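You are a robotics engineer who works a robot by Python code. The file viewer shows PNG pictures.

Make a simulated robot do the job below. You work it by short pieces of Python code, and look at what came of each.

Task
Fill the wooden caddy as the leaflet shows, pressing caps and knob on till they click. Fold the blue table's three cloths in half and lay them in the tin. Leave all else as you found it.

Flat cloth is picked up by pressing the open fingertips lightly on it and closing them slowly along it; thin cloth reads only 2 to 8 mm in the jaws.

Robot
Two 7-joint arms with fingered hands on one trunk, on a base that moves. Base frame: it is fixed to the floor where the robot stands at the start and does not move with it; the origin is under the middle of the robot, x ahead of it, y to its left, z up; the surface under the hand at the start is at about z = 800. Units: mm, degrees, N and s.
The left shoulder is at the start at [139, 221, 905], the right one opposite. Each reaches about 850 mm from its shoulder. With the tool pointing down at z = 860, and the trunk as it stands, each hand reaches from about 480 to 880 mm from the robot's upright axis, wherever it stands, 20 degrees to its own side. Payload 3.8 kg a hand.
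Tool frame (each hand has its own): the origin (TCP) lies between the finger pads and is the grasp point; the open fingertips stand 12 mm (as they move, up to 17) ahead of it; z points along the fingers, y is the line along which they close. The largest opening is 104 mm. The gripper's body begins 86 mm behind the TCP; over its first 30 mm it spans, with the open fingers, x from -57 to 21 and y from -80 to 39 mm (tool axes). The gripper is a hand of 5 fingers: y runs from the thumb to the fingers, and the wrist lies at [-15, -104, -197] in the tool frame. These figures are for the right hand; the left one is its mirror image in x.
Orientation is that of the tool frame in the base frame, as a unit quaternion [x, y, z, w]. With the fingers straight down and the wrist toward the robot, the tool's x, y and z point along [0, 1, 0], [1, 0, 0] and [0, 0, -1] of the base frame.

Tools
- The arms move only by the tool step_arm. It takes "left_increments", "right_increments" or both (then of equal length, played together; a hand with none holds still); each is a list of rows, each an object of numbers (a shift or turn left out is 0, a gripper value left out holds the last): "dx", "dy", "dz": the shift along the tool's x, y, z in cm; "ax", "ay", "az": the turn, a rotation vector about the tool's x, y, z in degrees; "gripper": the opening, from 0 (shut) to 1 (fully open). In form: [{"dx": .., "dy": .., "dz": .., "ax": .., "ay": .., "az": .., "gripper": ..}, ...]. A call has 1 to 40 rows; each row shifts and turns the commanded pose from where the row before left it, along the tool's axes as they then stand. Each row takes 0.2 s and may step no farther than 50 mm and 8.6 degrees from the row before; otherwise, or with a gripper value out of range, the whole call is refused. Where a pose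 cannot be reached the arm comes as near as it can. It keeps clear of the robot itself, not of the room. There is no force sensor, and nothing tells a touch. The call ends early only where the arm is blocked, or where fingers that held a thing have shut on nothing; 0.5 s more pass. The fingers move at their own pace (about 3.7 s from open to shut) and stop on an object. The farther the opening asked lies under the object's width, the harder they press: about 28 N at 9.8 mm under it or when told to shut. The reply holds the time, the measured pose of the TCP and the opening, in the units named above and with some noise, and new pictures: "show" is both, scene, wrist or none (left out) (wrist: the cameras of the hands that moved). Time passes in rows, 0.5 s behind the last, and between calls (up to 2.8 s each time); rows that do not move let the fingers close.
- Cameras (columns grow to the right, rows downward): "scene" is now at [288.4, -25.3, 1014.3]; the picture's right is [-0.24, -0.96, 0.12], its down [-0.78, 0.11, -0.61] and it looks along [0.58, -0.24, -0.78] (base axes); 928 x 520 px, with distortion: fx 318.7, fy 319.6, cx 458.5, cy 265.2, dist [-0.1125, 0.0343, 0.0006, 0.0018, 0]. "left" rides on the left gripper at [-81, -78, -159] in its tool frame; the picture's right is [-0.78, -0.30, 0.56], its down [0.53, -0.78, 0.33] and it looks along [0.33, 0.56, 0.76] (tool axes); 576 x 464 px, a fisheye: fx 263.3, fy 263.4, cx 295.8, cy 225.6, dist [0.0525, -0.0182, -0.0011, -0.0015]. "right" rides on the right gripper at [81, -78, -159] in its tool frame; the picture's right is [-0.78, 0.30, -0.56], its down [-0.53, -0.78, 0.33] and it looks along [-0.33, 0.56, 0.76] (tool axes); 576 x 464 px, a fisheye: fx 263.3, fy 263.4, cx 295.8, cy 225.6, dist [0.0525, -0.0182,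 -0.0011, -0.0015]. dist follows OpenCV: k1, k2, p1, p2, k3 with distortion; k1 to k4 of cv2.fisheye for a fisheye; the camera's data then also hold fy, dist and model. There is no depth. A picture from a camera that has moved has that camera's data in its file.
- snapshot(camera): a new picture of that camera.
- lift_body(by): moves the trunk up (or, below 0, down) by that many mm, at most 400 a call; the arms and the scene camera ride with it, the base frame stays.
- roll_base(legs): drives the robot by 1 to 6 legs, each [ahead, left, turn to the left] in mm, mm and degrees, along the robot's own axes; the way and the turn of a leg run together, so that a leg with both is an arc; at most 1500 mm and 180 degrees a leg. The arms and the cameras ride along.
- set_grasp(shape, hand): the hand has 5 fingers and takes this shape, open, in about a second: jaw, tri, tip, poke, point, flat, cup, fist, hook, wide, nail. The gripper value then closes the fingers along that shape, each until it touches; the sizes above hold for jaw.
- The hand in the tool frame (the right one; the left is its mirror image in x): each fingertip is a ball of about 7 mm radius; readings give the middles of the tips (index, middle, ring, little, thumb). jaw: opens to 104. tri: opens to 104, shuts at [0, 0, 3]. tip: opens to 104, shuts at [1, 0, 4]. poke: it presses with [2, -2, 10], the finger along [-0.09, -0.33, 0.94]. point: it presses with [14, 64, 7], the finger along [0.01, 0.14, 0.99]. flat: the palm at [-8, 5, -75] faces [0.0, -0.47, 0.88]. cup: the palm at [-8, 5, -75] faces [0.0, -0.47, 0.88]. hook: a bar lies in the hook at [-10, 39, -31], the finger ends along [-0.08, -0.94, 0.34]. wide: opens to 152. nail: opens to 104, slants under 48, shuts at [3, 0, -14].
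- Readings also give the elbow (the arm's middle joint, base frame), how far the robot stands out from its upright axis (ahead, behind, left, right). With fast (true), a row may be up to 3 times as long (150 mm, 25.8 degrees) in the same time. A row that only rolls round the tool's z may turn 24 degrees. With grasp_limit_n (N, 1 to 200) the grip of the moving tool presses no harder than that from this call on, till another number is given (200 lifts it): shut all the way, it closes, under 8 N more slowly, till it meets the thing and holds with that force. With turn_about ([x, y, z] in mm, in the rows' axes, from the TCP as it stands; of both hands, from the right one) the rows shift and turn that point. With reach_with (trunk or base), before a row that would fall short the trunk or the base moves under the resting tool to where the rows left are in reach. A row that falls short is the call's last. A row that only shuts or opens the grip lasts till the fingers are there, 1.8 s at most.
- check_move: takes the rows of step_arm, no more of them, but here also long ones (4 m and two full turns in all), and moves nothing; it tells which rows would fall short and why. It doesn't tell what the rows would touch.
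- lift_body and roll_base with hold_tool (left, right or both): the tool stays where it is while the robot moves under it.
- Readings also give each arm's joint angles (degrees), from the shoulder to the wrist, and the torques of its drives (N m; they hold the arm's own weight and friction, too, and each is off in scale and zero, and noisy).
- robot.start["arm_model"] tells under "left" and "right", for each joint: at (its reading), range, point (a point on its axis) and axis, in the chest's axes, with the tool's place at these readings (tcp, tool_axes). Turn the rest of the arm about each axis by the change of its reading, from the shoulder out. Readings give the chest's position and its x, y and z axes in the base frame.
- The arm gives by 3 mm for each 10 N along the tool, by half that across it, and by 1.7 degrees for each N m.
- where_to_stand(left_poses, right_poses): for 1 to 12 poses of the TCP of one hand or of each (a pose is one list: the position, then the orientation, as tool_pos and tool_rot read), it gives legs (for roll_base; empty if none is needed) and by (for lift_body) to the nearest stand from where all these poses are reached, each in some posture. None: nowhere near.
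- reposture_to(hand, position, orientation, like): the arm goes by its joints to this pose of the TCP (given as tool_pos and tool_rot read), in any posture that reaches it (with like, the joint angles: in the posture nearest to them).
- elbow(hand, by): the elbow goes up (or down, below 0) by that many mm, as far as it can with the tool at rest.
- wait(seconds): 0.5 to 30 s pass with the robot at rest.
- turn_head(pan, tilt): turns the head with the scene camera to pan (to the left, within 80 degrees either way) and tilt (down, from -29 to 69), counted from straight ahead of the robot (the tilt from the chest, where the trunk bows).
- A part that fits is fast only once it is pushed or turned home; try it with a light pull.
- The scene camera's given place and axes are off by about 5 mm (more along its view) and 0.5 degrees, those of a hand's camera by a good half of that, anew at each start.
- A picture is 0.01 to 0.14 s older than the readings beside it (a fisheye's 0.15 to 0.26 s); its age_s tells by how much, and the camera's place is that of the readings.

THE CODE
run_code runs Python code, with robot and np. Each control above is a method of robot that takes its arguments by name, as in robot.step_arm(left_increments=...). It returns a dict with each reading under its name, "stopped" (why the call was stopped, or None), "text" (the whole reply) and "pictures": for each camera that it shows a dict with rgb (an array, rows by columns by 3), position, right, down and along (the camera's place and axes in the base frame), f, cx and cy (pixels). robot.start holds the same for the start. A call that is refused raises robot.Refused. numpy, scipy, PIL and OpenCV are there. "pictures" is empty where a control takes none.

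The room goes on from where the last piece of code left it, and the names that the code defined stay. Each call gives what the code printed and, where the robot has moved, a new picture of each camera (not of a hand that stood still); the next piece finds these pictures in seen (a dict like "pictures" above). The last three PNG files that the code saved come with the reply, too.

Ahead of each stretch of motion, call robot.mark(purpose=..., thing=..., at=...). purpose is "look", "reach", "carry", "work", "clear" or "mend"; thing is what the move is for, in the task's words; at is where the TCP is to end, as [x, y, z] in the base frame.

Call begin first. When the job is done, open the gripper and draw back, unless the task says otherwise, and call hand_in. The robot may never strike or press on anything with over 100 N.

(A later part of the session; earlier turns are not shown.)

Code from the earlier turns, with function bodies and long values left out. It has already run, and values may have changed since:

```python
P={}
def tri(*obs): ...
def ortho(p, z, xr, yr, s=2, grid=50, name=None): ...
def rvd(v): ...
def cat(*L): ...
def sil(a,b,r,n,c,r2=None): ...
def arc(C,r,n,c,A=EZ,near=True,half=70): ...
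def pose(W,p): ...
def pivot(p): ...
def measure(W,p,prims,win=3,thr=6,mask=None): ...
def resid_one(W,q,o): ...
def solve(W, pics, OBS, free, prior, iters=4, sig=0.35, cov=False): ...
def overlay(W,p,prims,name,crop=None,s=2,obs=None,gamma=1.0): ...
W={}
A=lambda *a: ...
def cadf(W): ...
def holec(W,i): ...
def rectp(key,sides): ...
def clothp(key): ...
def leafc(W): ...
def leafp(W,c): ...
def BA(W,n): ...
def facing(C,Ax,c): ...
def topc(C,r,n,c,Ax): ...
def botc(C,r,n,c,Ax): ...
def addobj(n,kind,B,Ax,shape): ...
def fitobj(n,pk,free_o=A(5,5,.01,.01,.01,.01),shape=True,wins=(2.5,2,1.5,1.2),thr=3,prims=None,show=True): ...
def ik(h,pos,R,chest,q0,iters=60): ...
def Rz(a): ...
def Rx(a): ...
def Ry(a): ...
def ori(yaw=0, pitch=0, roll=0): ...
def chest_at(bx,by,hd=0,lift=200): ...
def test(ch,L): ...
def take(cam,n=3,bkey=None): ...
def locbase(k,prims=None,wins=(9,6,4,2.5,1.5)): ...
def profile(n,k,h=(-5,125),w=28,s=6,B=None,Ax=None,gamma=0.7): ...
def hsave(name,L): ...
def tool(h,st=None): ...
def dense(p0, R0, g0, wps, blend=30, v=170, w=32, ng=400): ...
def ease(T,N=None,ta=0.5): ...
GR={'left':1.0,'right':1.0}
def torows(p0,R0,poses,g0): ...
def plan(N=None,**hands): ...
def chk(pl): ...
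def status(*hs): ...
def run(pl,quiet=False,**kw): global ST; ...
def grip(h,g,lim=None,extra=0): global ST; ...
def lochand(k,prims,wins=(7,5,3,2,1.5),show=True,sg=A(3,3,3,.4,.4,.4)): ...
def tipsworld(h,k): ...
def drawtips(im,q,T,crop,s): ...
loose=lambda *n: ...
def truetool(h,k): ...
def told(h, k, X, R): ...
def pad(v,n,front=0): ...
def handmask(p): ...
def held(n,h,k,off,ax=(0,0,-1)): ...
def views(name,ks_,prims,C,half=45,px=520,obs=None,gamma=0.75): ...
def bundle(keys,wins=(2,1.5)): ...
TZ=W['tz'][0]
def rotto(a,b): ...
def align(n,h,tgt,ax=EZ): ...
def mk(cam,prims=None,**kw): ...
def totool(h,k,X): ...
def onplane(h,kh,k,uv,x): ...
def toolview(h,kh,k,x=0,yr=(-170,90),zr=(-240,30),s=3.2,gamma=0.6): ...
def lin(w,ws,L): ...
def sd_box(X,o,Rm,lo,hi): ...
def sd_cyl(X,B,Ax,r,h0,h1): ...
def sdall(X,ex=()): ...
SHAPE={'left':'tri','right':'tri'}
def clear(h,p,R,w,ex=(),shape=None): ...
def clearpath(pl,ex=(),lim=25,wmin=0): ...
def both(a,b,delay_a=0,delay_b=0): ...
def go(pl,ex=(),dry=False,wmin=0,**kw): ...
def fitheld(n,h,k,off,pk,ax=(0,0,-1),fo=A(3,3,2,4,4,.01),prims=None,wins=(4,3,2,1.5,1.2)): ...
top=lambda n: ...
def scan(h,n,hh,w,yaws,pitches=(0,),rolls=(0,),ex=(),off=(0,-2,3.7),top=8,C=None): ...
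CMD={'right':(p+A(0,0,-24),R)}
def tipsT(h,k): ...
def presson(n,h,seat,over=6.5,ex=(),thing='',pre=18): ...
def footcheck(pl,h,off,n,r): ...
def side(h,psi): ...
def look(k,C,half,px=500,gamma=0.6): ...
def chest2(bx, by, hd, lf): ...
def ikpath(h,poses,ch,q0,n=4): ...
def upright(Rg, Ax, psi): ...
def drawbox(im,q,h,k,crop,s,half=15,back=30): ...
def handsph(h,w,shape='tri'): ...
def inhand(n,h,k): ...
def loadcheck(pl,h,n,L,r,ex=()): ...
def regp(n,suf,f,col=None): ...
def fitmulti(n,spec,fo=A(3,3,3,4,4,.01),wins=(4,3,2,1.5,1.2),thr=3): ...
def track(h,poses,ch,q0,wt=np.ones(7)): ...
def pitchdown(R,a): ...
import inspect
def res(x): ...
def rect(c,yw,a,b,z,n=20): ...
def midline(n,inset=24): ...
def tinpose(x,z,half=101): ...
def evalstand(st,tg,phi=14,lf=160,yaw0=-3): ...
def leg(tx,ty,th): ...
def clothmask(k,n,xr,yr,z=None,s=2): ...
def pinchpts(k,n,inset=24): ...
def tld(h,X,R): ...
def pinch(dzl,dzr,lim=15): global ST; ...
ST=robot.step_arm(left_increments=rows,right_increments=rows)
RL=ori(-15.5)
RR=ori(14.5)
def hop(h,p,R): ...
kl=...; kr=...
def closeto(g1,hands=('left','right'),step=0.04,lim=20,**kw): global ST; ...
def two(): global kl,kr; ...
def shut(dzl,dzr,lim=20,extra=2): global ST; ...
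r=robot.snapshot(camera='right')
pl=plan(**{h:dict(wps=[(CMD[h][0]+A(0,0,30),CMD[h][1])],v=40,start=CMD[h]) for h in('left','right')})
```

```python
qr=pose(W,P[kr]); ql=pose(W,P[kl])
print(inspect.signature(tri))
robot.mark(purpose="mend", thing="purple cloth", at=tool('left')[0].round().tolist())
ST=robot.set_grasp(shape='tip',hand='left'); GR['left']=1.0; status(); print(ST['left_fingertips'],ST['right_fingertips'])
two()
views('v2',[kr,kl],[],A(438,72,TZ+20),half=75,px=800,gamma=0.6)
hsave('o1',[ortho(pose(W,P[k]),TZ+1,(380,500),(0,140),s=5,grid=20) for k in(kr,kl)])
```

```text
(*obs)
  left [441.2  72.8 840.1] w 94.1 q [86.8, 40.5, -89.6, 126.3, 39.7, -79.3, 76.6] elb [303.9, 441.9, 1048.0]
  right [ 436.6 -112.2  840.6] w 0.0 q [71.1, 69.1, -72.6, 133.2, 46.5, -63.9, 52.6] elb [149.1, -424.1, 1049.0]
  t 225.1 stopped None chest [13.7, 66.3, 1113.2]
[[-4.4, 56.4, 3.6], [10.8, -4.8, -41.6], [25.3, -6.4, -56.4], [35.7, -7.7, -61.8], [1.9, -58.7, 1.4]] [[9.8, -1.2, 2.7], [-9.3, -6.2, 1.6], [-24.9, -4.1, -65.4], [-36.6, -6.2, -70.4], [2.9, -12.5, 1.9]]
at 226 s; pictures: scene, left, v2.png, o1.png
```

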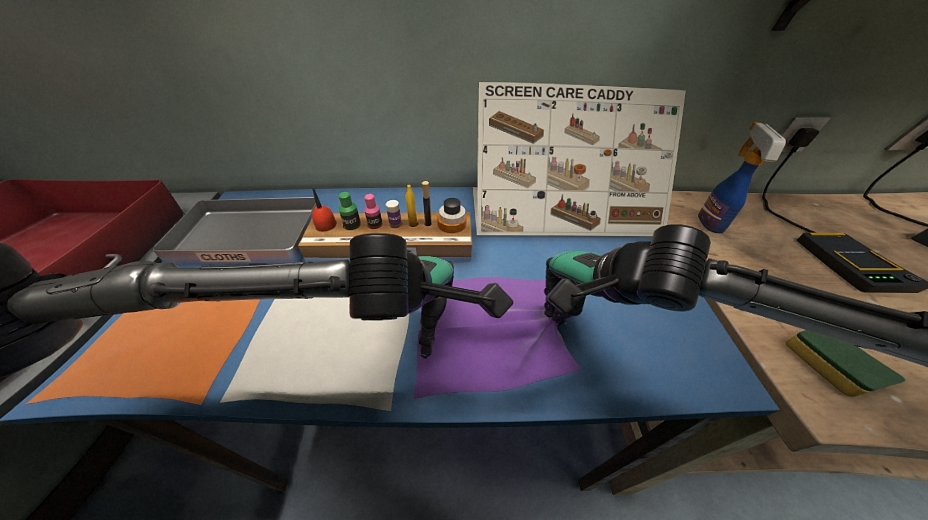

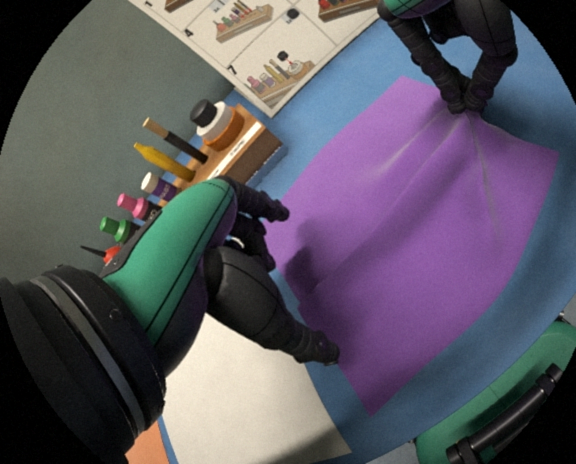

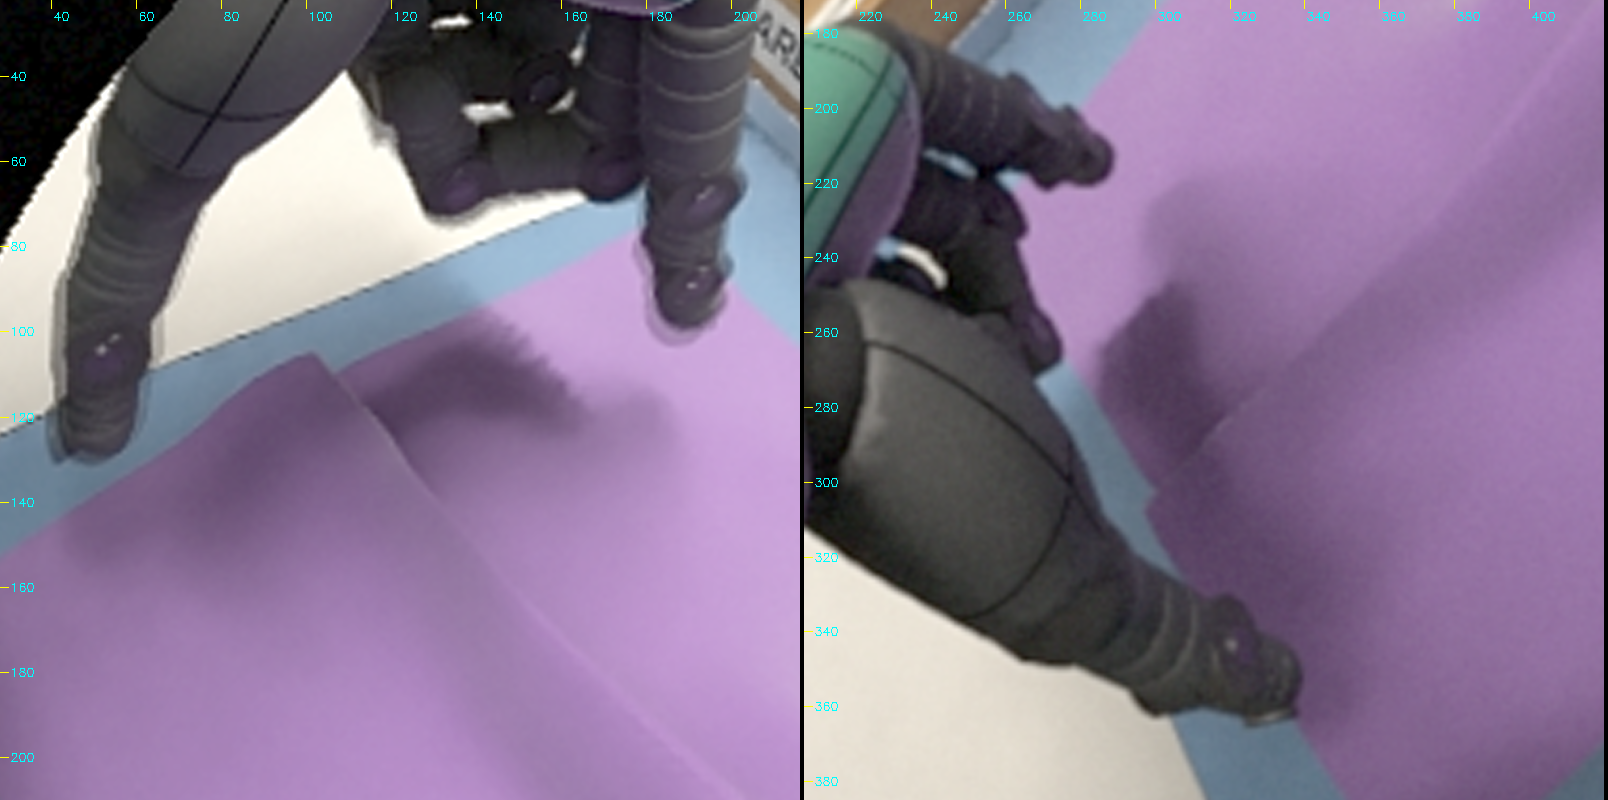

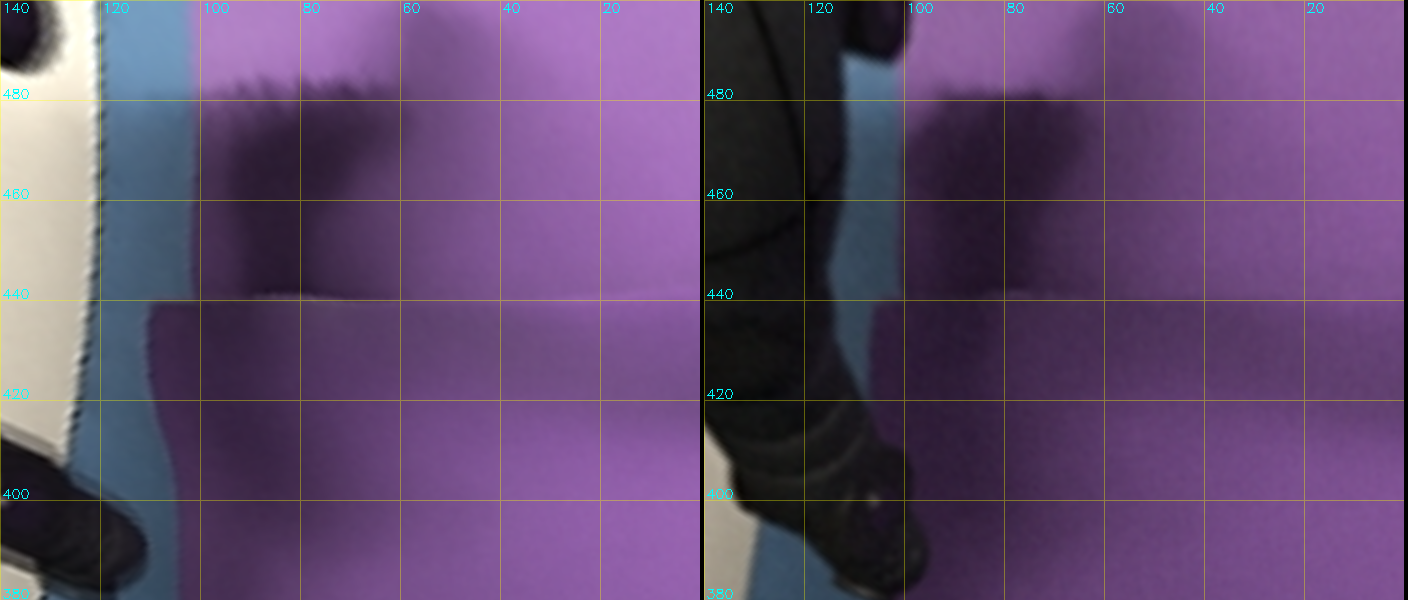

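```python
def _hs_tip():
    pass
SHAPE['left']='tri'  # the clearance model: tip lies inside tri
pL,RLt=told('left','L123',A(430,75,0),RL); pL[2]=808.6
pR=CMD['right'][0].copy(); pR[2]=808.4; RRt=CMD['right'][1]
robot.mark(purpose="mend", thing="purple cloth", at=pL.round().tolist())
a=plan(left=dict(wps=[(pL+A(0,0,14),RLt,0.36),(pL,RLt,0.36)],blend=3,v=[40,20],start=CMD['left']))
b=plan(right=dict(wps=[(pR+A(0,0,14),RRt),(pR,RRt)],blend=3,v=[20,20],start=CMD['right']),N=len(a['left'][0]))
pl={**a,**b}
if go(pl,ex=('table',)):
    CMD['left']=(pL,RLt); CMD['right']=(pR,RRt)
    print(ST['left_fingertips'],ST['right_fingertips'])
    two(); views('v2',[kr,kl],[],A(432,75,TZ+10),half=60,px=700,gamma=0.6)
    ST=robot.step_arm(left_increments=[{'gripper':0.76}]+[{'dz':0}]*2,right_increments=[{'gripper':0.64}]+[{'dz':0}]*2); GR['left']=0.76; GR['right']=0.64
    status(); print(ST['left_fingertips'],ST['right_fingertips'])
    two(); hsave('o1',[ortho(pose(W,P[k]),TZ+1,(280,590),(-180,140),s=2,grid=50) for k in(kr,kl)])
```

```text
left 17 rows; near: {}
  right 17 rows; near: {}
  hand-hand (55, 0)
  left miss [-0.54 -0.21  2.3 ] [-0.07 -0.36 -0.09]
  right miss [ 0.7 -0.1  3.8] [ 0.04 -0.32 -0.  ]
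  left [431.   76.4 810.9] w 36.0 q [84.4, 40.8, -93.1, 126.4, 35.0, -77.5, 78.7] elb [299.8, 443.9, 1037.0]
  right [ 436.8 -112.1  812.2] w 0.0 q [67.5, 68.2, -74.4, 131.3, 41.3, -60.9, 53.8] elb [148.1, -422.1, 1039.2]
  t 230.1 stopped None chest [12.3, 66.6, 1113.7]
[[-0.4, 24.2, 3.5], [9.2, -4.0, -46.5], [25.0, -6.5, -55.5], [36.4, -8.3, -60.3], [-0.6, -24.8, 3.1]] [[9.8, -1.2, 2.7], [-9.3, -6.2, 1.6], [-24.9, -4.1, -65.4], [-36.6, -6.2, -70.4], [2.9, -12.5, 1.9]]
  left [429.1  77.1 810. ] w 82.2 q [84.3, 41.0, -93.3, 126.7, 34.6, -77.5, 78.9] elb [299.0, 443.9, 1036.1]
  right [ 434.2 -111.8  810.9] w 67.9 q [67.5, 68.1, -74.5, 131.3, 41.7, -61.3, 53.6] elb [149.0, -421.0, 1038.0]
  t 232.3 stopped None chest [11.5, 66.6, 1113.4]
[[-0.5, 47.4, 3.4], [8.7, -4.2, -48.8], [23.7, -8.8, -56.4], [37.6, -8.0, -62.8], [-1.0, -58.3, 1.1]] [[8.8, 39.9, 4.3], [-9.1, 39.2, 3.5], [-25.0, -6.9, -55.1], [-36.0, -7.8, -61.9], [0.2, -42.9, 3.5]]
at 233 s; pictures: scene, right, left, v2.png, o1.png
```

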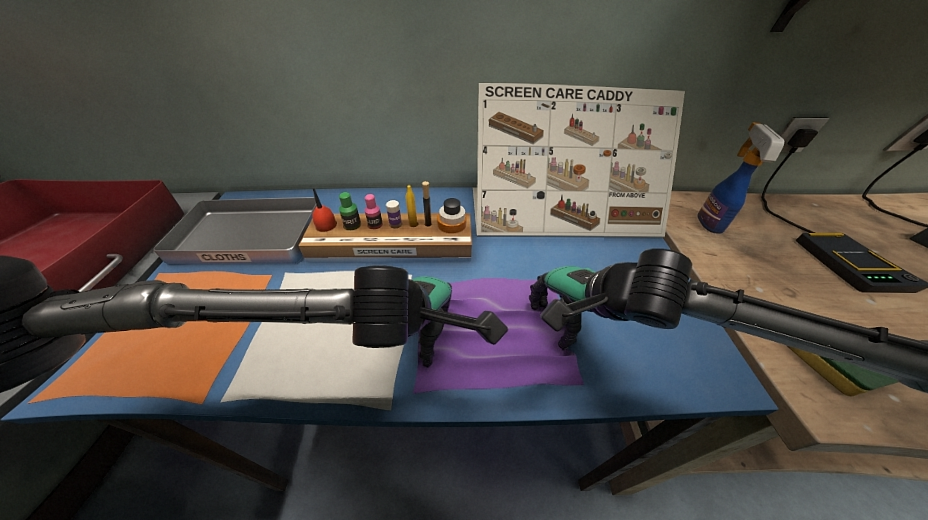

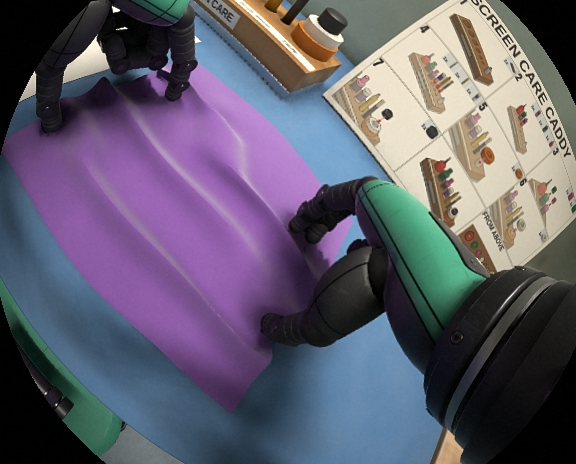

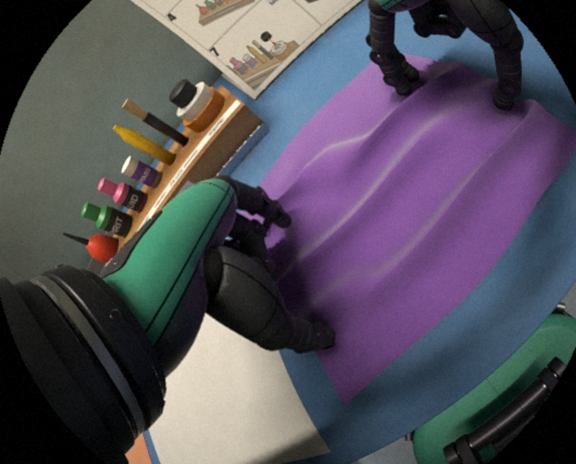

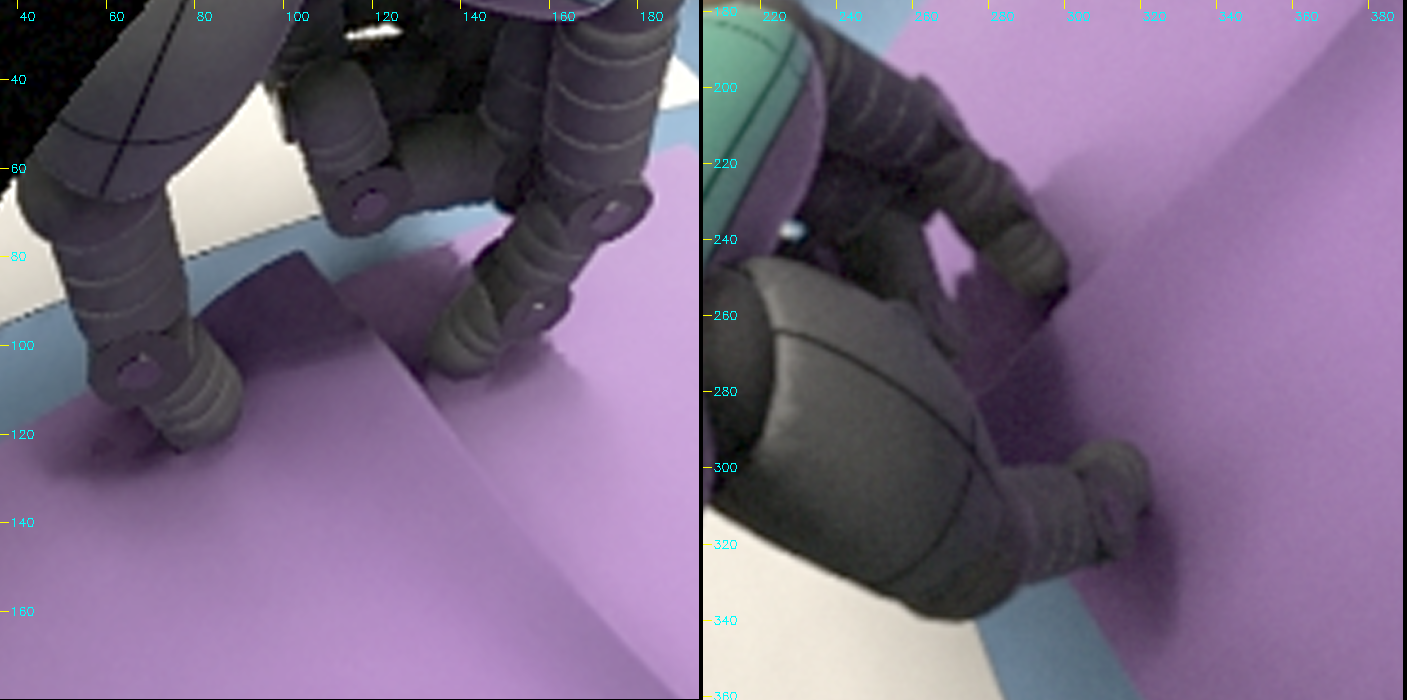

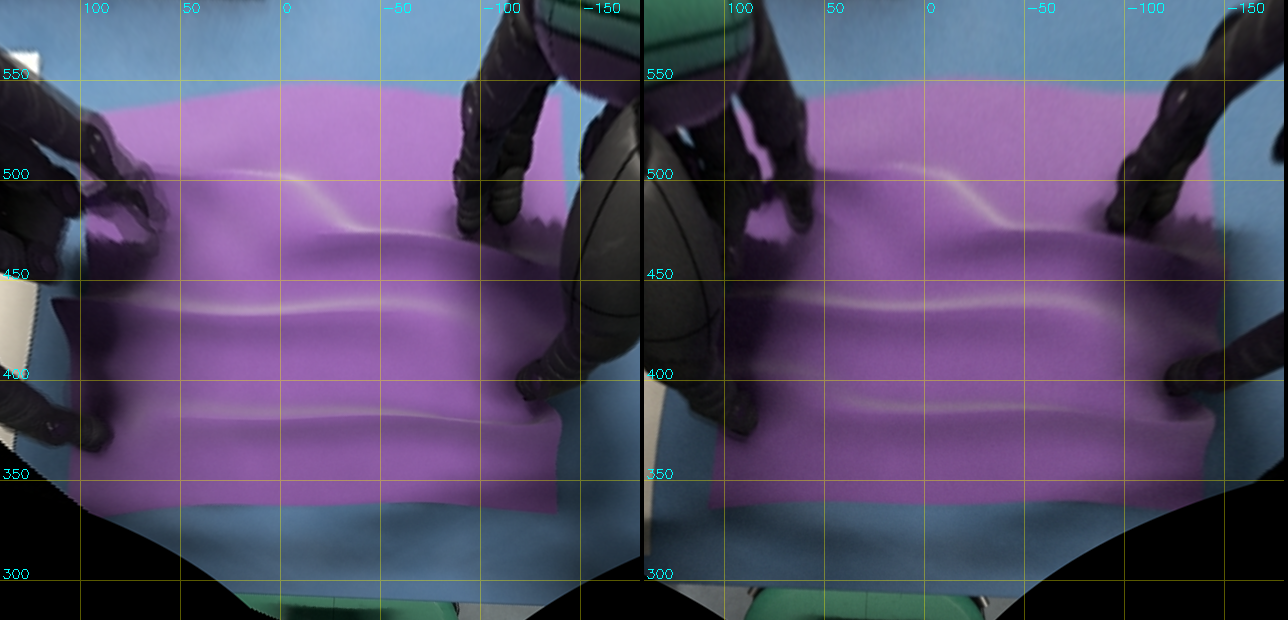

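```python
pl=plan(**{h:dict(wps=[(CMD[h][0]+A(0,0,42),CMD[h][1])],v=70,start=CMD[h]) for h in('left','right')})
robot.mark(purpose="mend", thing="purple cloth", at=(CMD['right'][0]+A(0,0,42)).round().tolist())
run(pl)
for h in('left','right'): CMD[h]=pl[h][1][-1][:2]
ST=robot.set_grasp(shape='tip',hand='right'); GR['right']=1.0
env=['cw','co','box','strip','leaf']
_=robot.snapshot(camera='right'); _=robot.snapshot(camera='left'); _=robot.snapshot(camera='scene')
ks=mk('scene'); two()
hsave('o1',[ortho(pose(W,P[k]),TZ+1,(300,580),(-180,140),s=2,grid=50) for k in(kr,kl,ks)])
views('v1',[kl],[],A(438,-140,TZ+10),half=115,px=1000,gamma=0.6); views('v2',[kr],[],A(438,100,TZ+10),half=115,px=1000,gamma=0.6)
```

```text
left miss [-0.24  0.59 -1.5 ] [-0.05 -0.2  -0.09]
  right miss [ 0.6 -0.3  0.1] [-0.  0.  0.]
  left [431.3  77.2 849.1] w 80.1 q [87.3, 41.4, -88.8, 128.6, 41.0, -81.1, 76.8] elb [301.9, 446.1, 1051.1]
  right [ 436.7 -112.3  850.5] w 65.5 q [71.1, 69.1, -70.7, 133.5, 48.1, -65.2, 51.8] elb [149.0, -424.1, 1049.9]
  t 234.8 stopped None chest [13.8, 66.4, 1113.3]
S145 e [-0.04 -0.22  0.19 -0.    0.02  0.  ] {'S145': (395, 0.1)} sd [0.27 0.29 0.36 0.02 0.04 0.02]
at 236 s; pictures: scene, right, left, o1.png, v1.png, v2.png
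```

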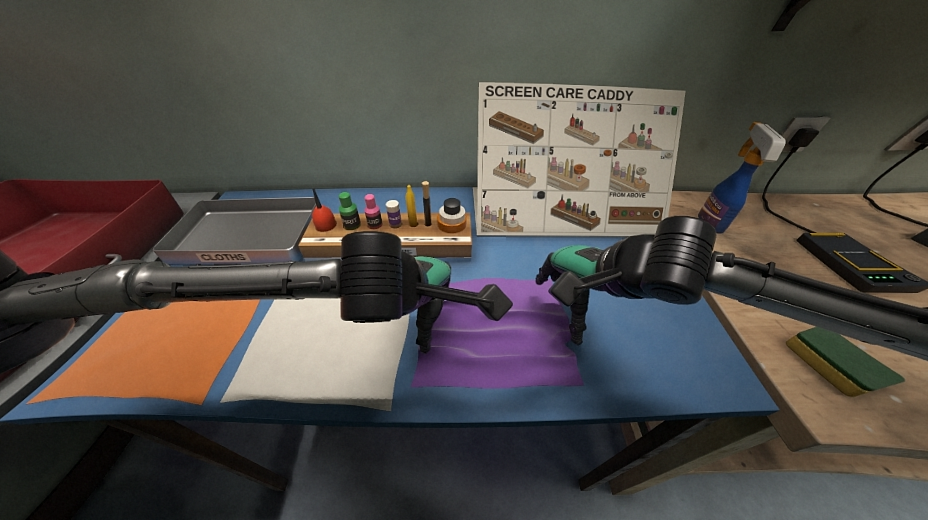

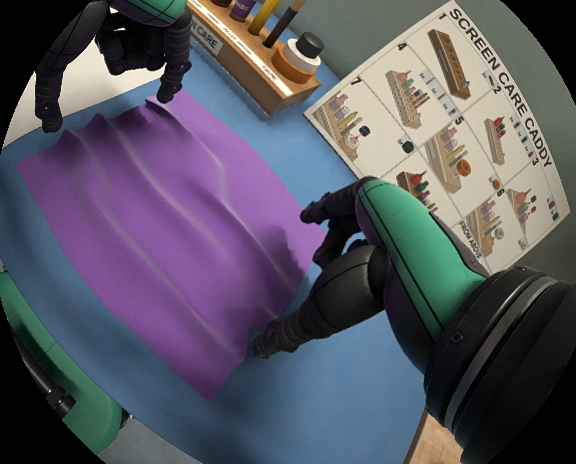

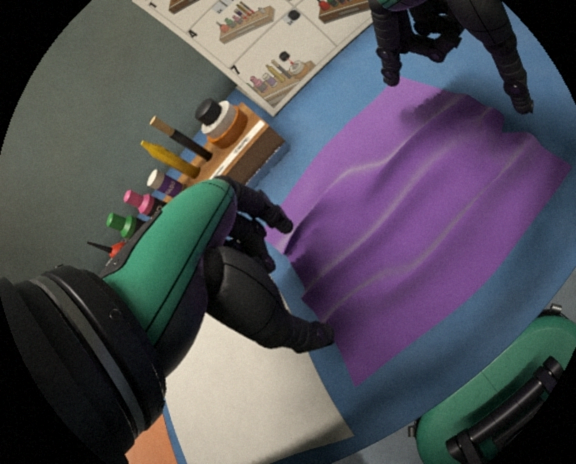

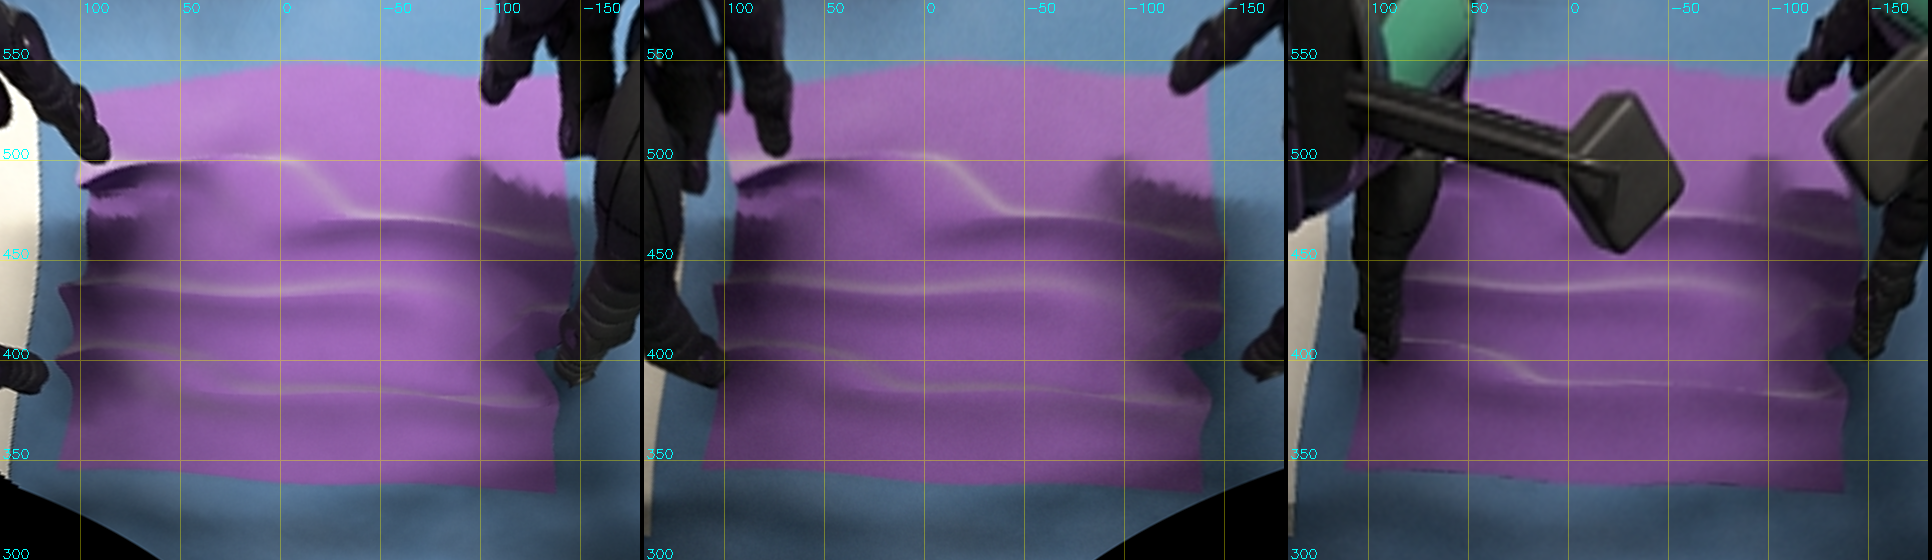

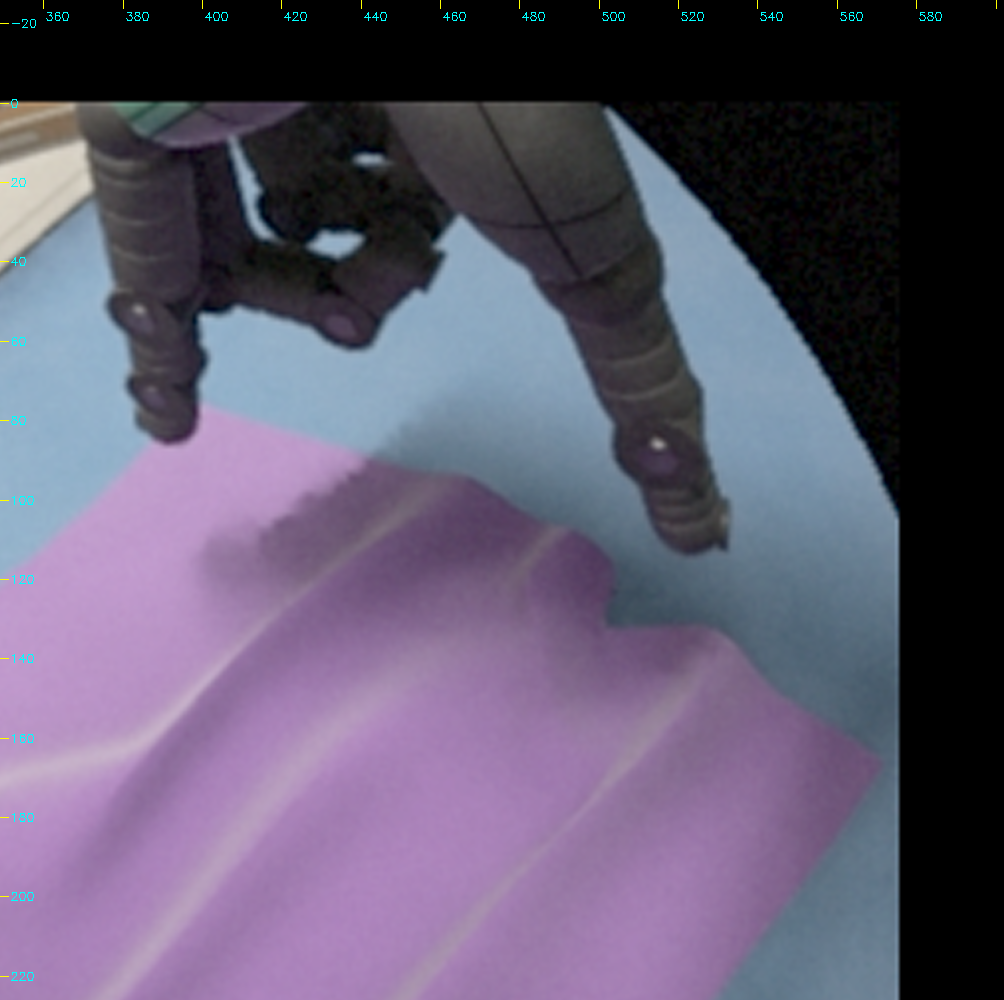

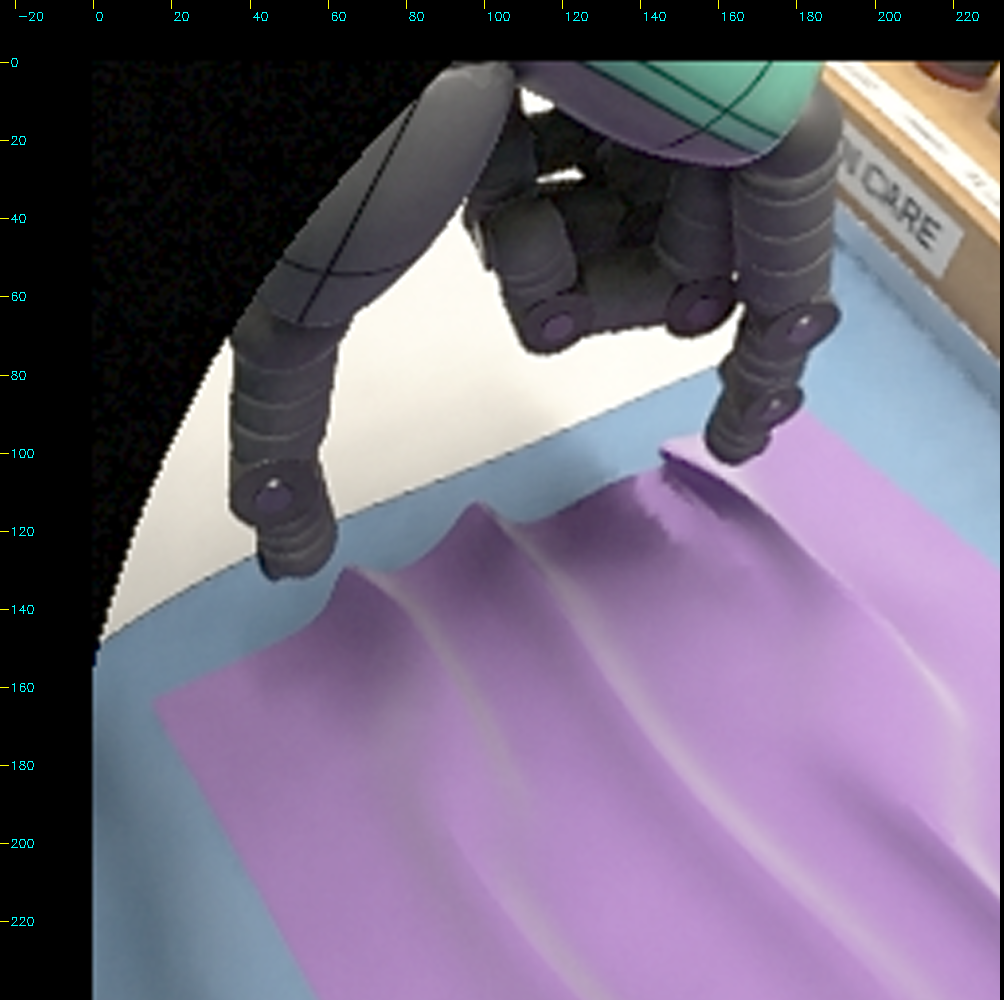

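```python
G0=0.28
pL,RLt=told('left','L123',A(432,78,0),RL); pR,RRt=told('right','R122',A(426,-112,0),RR)
pL[2]=809.3; pR[2]=808.8
pl=plan(**{h:dict(wps=[(p+A(0,0,26),R,G0),(p+A(0,0,8),R,G0),(p,R,G0)],blend=3,v=[40,40,20],start=CMD[h]) for h,p,R in(('left',pL,RLt),('right',pR,RRt))})
robot.mark(purpose="mend", thing="purple cloth", at=pR.round().tolist())
if go(pl,ex=('table',)):
    CMD['left']=(pL,RLt); CMD['right']=(pR,RRt)
    print(ST['left_fingertips'],ST['right_fingertips'])
    two()
    hsave('o1',[ortho(pose(W,P[k]),TZ+1,(300,580),(-180,140),s=2,grid=50) for k in(kr,kl)])
    views('v1',[kl,kr],[],A(426,-112,TZ+10),half=60,px=700,gamma=0.6); views('v2',[kr,kl],[],A(432,78,TZ+10),half=60,px=700,gamma=0.6)
```

```text
left 19 rows; near: {}
  right 19 rows; near: {}
  hand-hand (34, 0)
  left miss [-0.64 -0.31  1.8 ] [-0.16 -0.43 -0.16]
  right miss [0.01 0.12 1.9 ] [-0.2   0.05  0.11]
  left [432.9  79.3 811.1] w 30.4 q [84.0, 41.6, -92.6, 126.6, 34.9, -77.1, 78.0] elb [297.0, 446.8, 1036.0]
  right [ 421.1 -111.8  810.7] w 30.4 q [65.8, 69.3, -73.6, 134.0, 40.6, -62.4, 54.7] elb [141.9, -424.2, 1039.2]
  t 240.0 stopped None chest [12.6, 66.5, 1113.7]
[[-0.1, 20.7, 4.0], [9.4, -3.0, -47.0], [23.4, -7.1, -54.7], [35.4, -7.9, -60.9], [0.1, -22.1, 3.0]] [[0.0, 22.3, 4.2], [-9.6, -4.1, -47.5], [-25.0, -6.9, -55.1], [-36.0, -7.8, -61.9], [-0.1, -22.1, 3.1]]
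at 240 s; pictures: scene, right, left, o1.png, v1.png, v2.png
```

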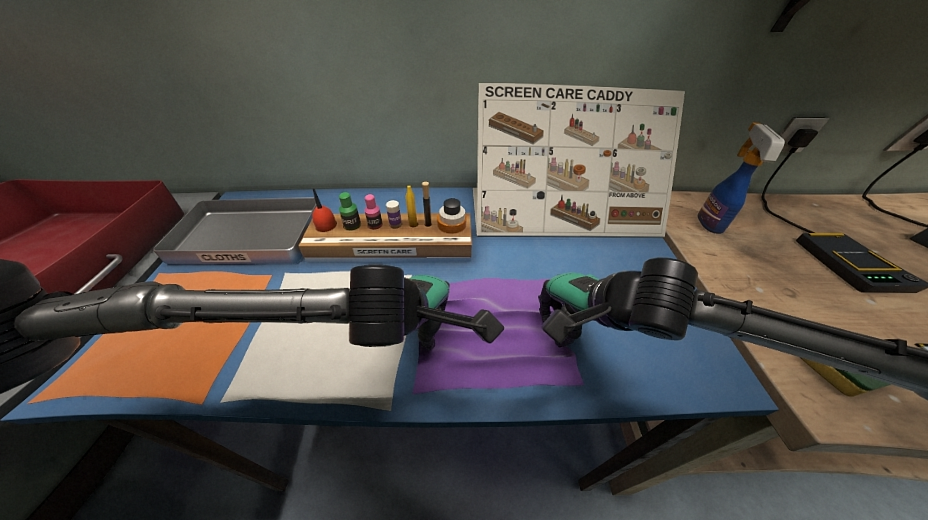

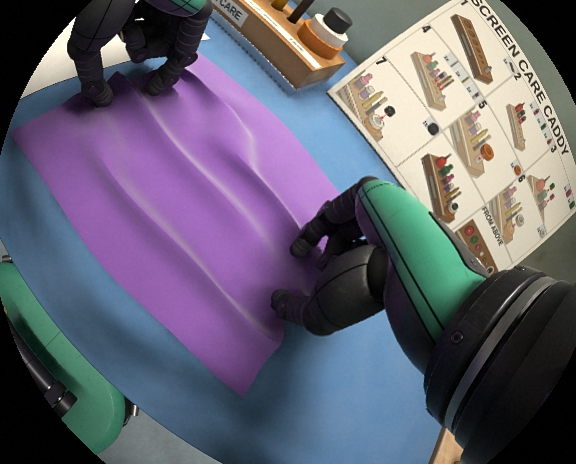

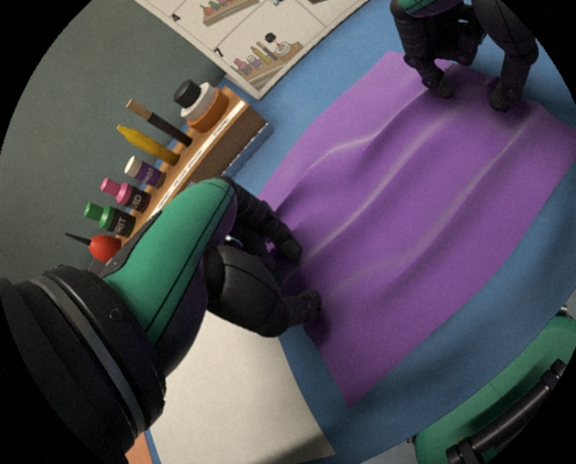

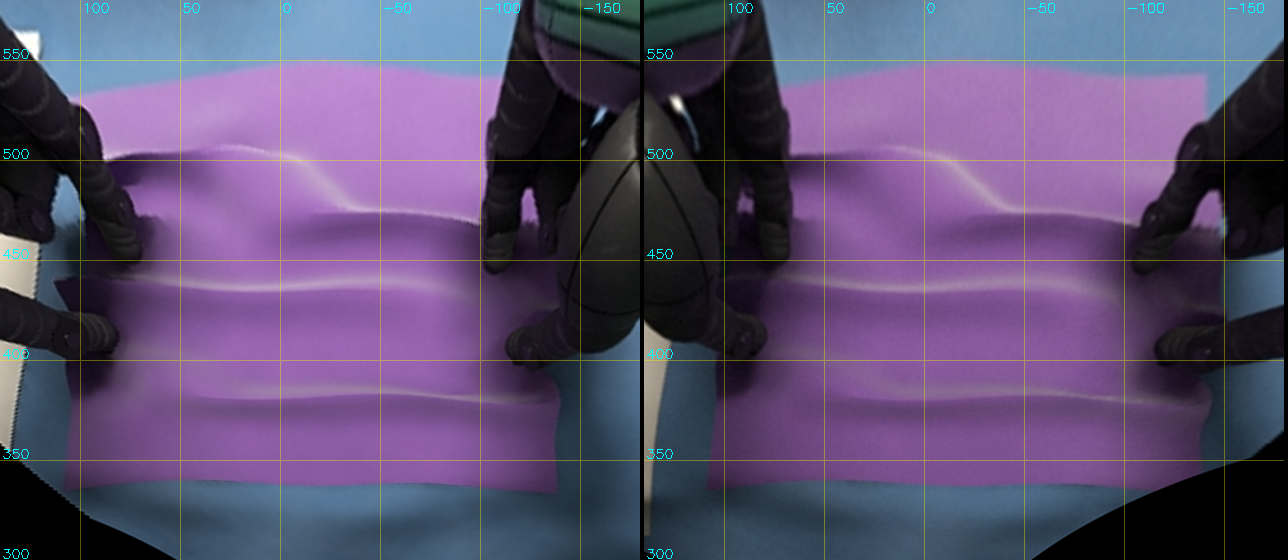

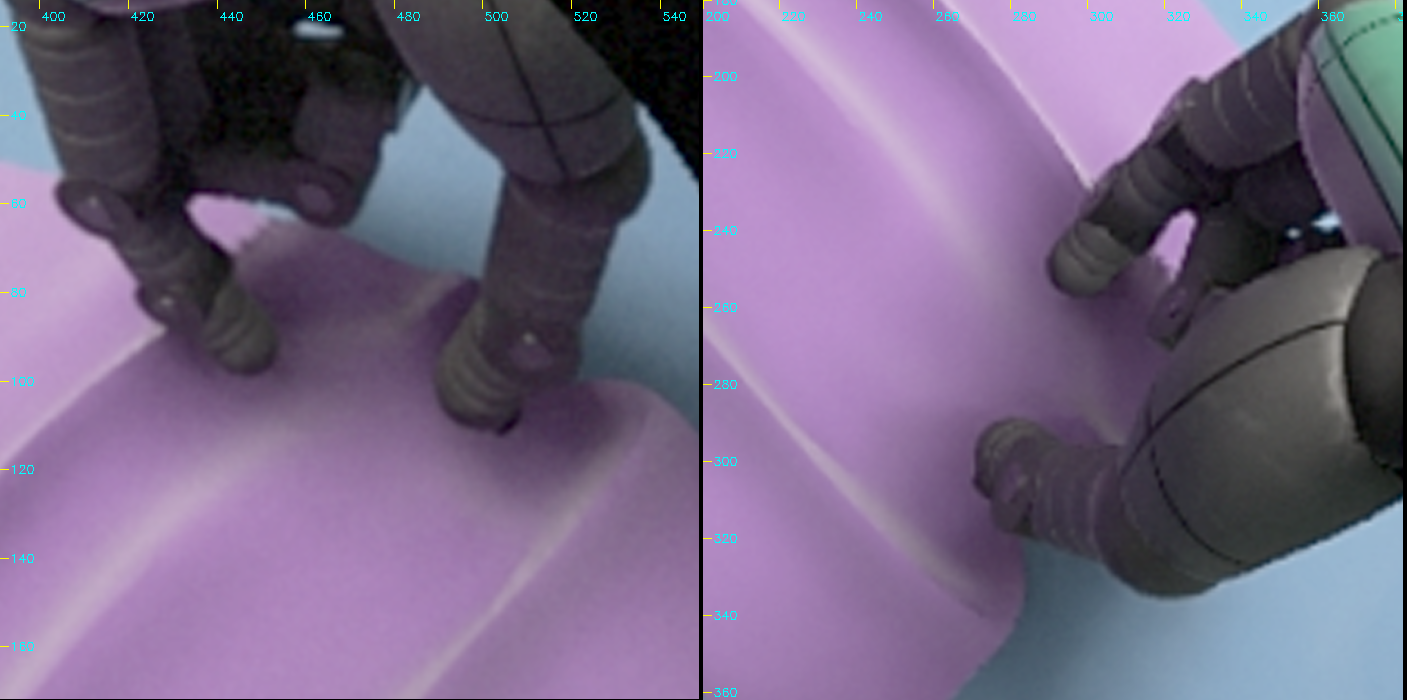

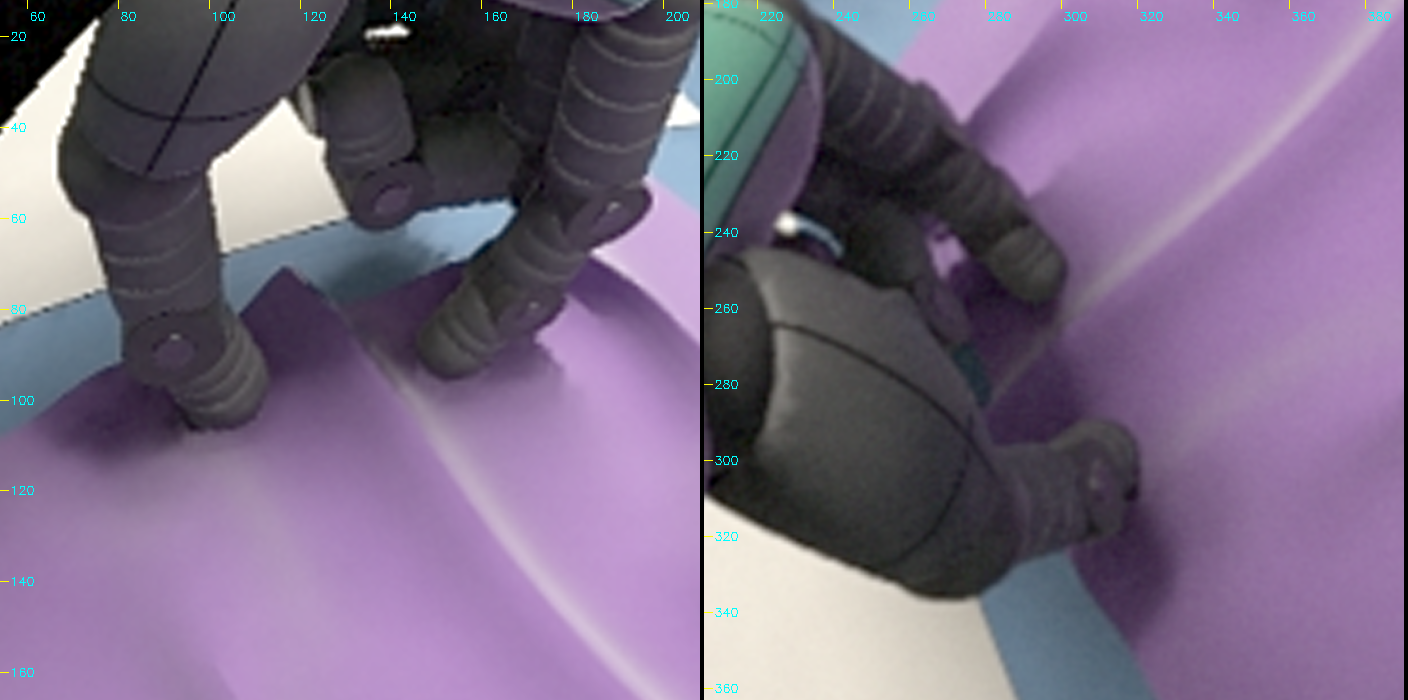

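```python
pL,RLt=told('left','L123',A(453,77,0),RL); pR,RRt=told('right','R122',A(442,-113,0),RR)
pL[2]=809.3; pR[2]=808.8
def hop(h,p,R,g,up=21):
    p0=CMD[h][0]
    return dict(wps=[(A(p0[0],p0[1],p[2]+up),None,None),(p+A(0,0,up),R,g),(p+A(0,0,6),R,g),(p,R,g)],blend=5,v=[60,60,40,20],start=CMD[h])
pl=plan(left=hop('left',pL,RLt,G0),right=hop('right',pR,RRt,G0))
robot.mark(purpose="mend", thing="purple cloth", at=pR.round().tolist())
if go(pl,ex=('table',)):
    CMD['left']=(pL,RLt); CMD['right']=(pR,RRt)
    print(ST['left_fingertips'],ST['right_fingertips'])
    two()
    hsave('o1',[ortho(pose(W,P[k]),TZ+1,(300,580),(-180,140),s=2,grid=50) for k in(kr,kl)])
    views('v1',[kl,kr],[],A(446,-112,TZ+10),half=80,px=700,gamma=0.6); views('v2',[kr,kl],[],A(452,78,TZ+10),half=80,px=700,gamma=0.6)
```

```text
left 10 rows; near: {}
  right 10 rows; near: {}
  hand-hand (84, 2)
  left miss [ 0.16 -0.31  2.2 ] [ 0.02 -0.29 -0.09]
  right miss [-0.09 -0.38  1.9 ] [-0.36  0.03  0.11]
  left [454.7  78.3 811.5] w 30.1 q [84.9, 40.5, -92.3, 122.3, 36.7, -74.9, 75.8] elb [301.0, 441.8, 1040.0]
  right [ 437.  -113.3  810.7] w 28.7 q [68.5, 67.7, -75.3, 130.6, 42.3, -61.6, 53.3] elb [150.9, -421.3, 1040.1]
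  t 242.5 stopped None chest [12.3, 66.7, 1114.2]
[[-1.0, 22.0, 3.7], [9.4, -3.0, -47.0], [23.4, -7.1, -54.7], [35.4, -7.9, -60.9], [0.0, -23.3, 2.9]] [[0.0, 22.3, 4.2], [-9.6, -4.1, -47.5], [-25.0, -6.9, -55.1], [-36.0, -7.8, -61.9], [-0.7, -22.7, 3.8]]
at 243 s; pictures: scene, right, left, o1.png, v1.png, v2.png
```

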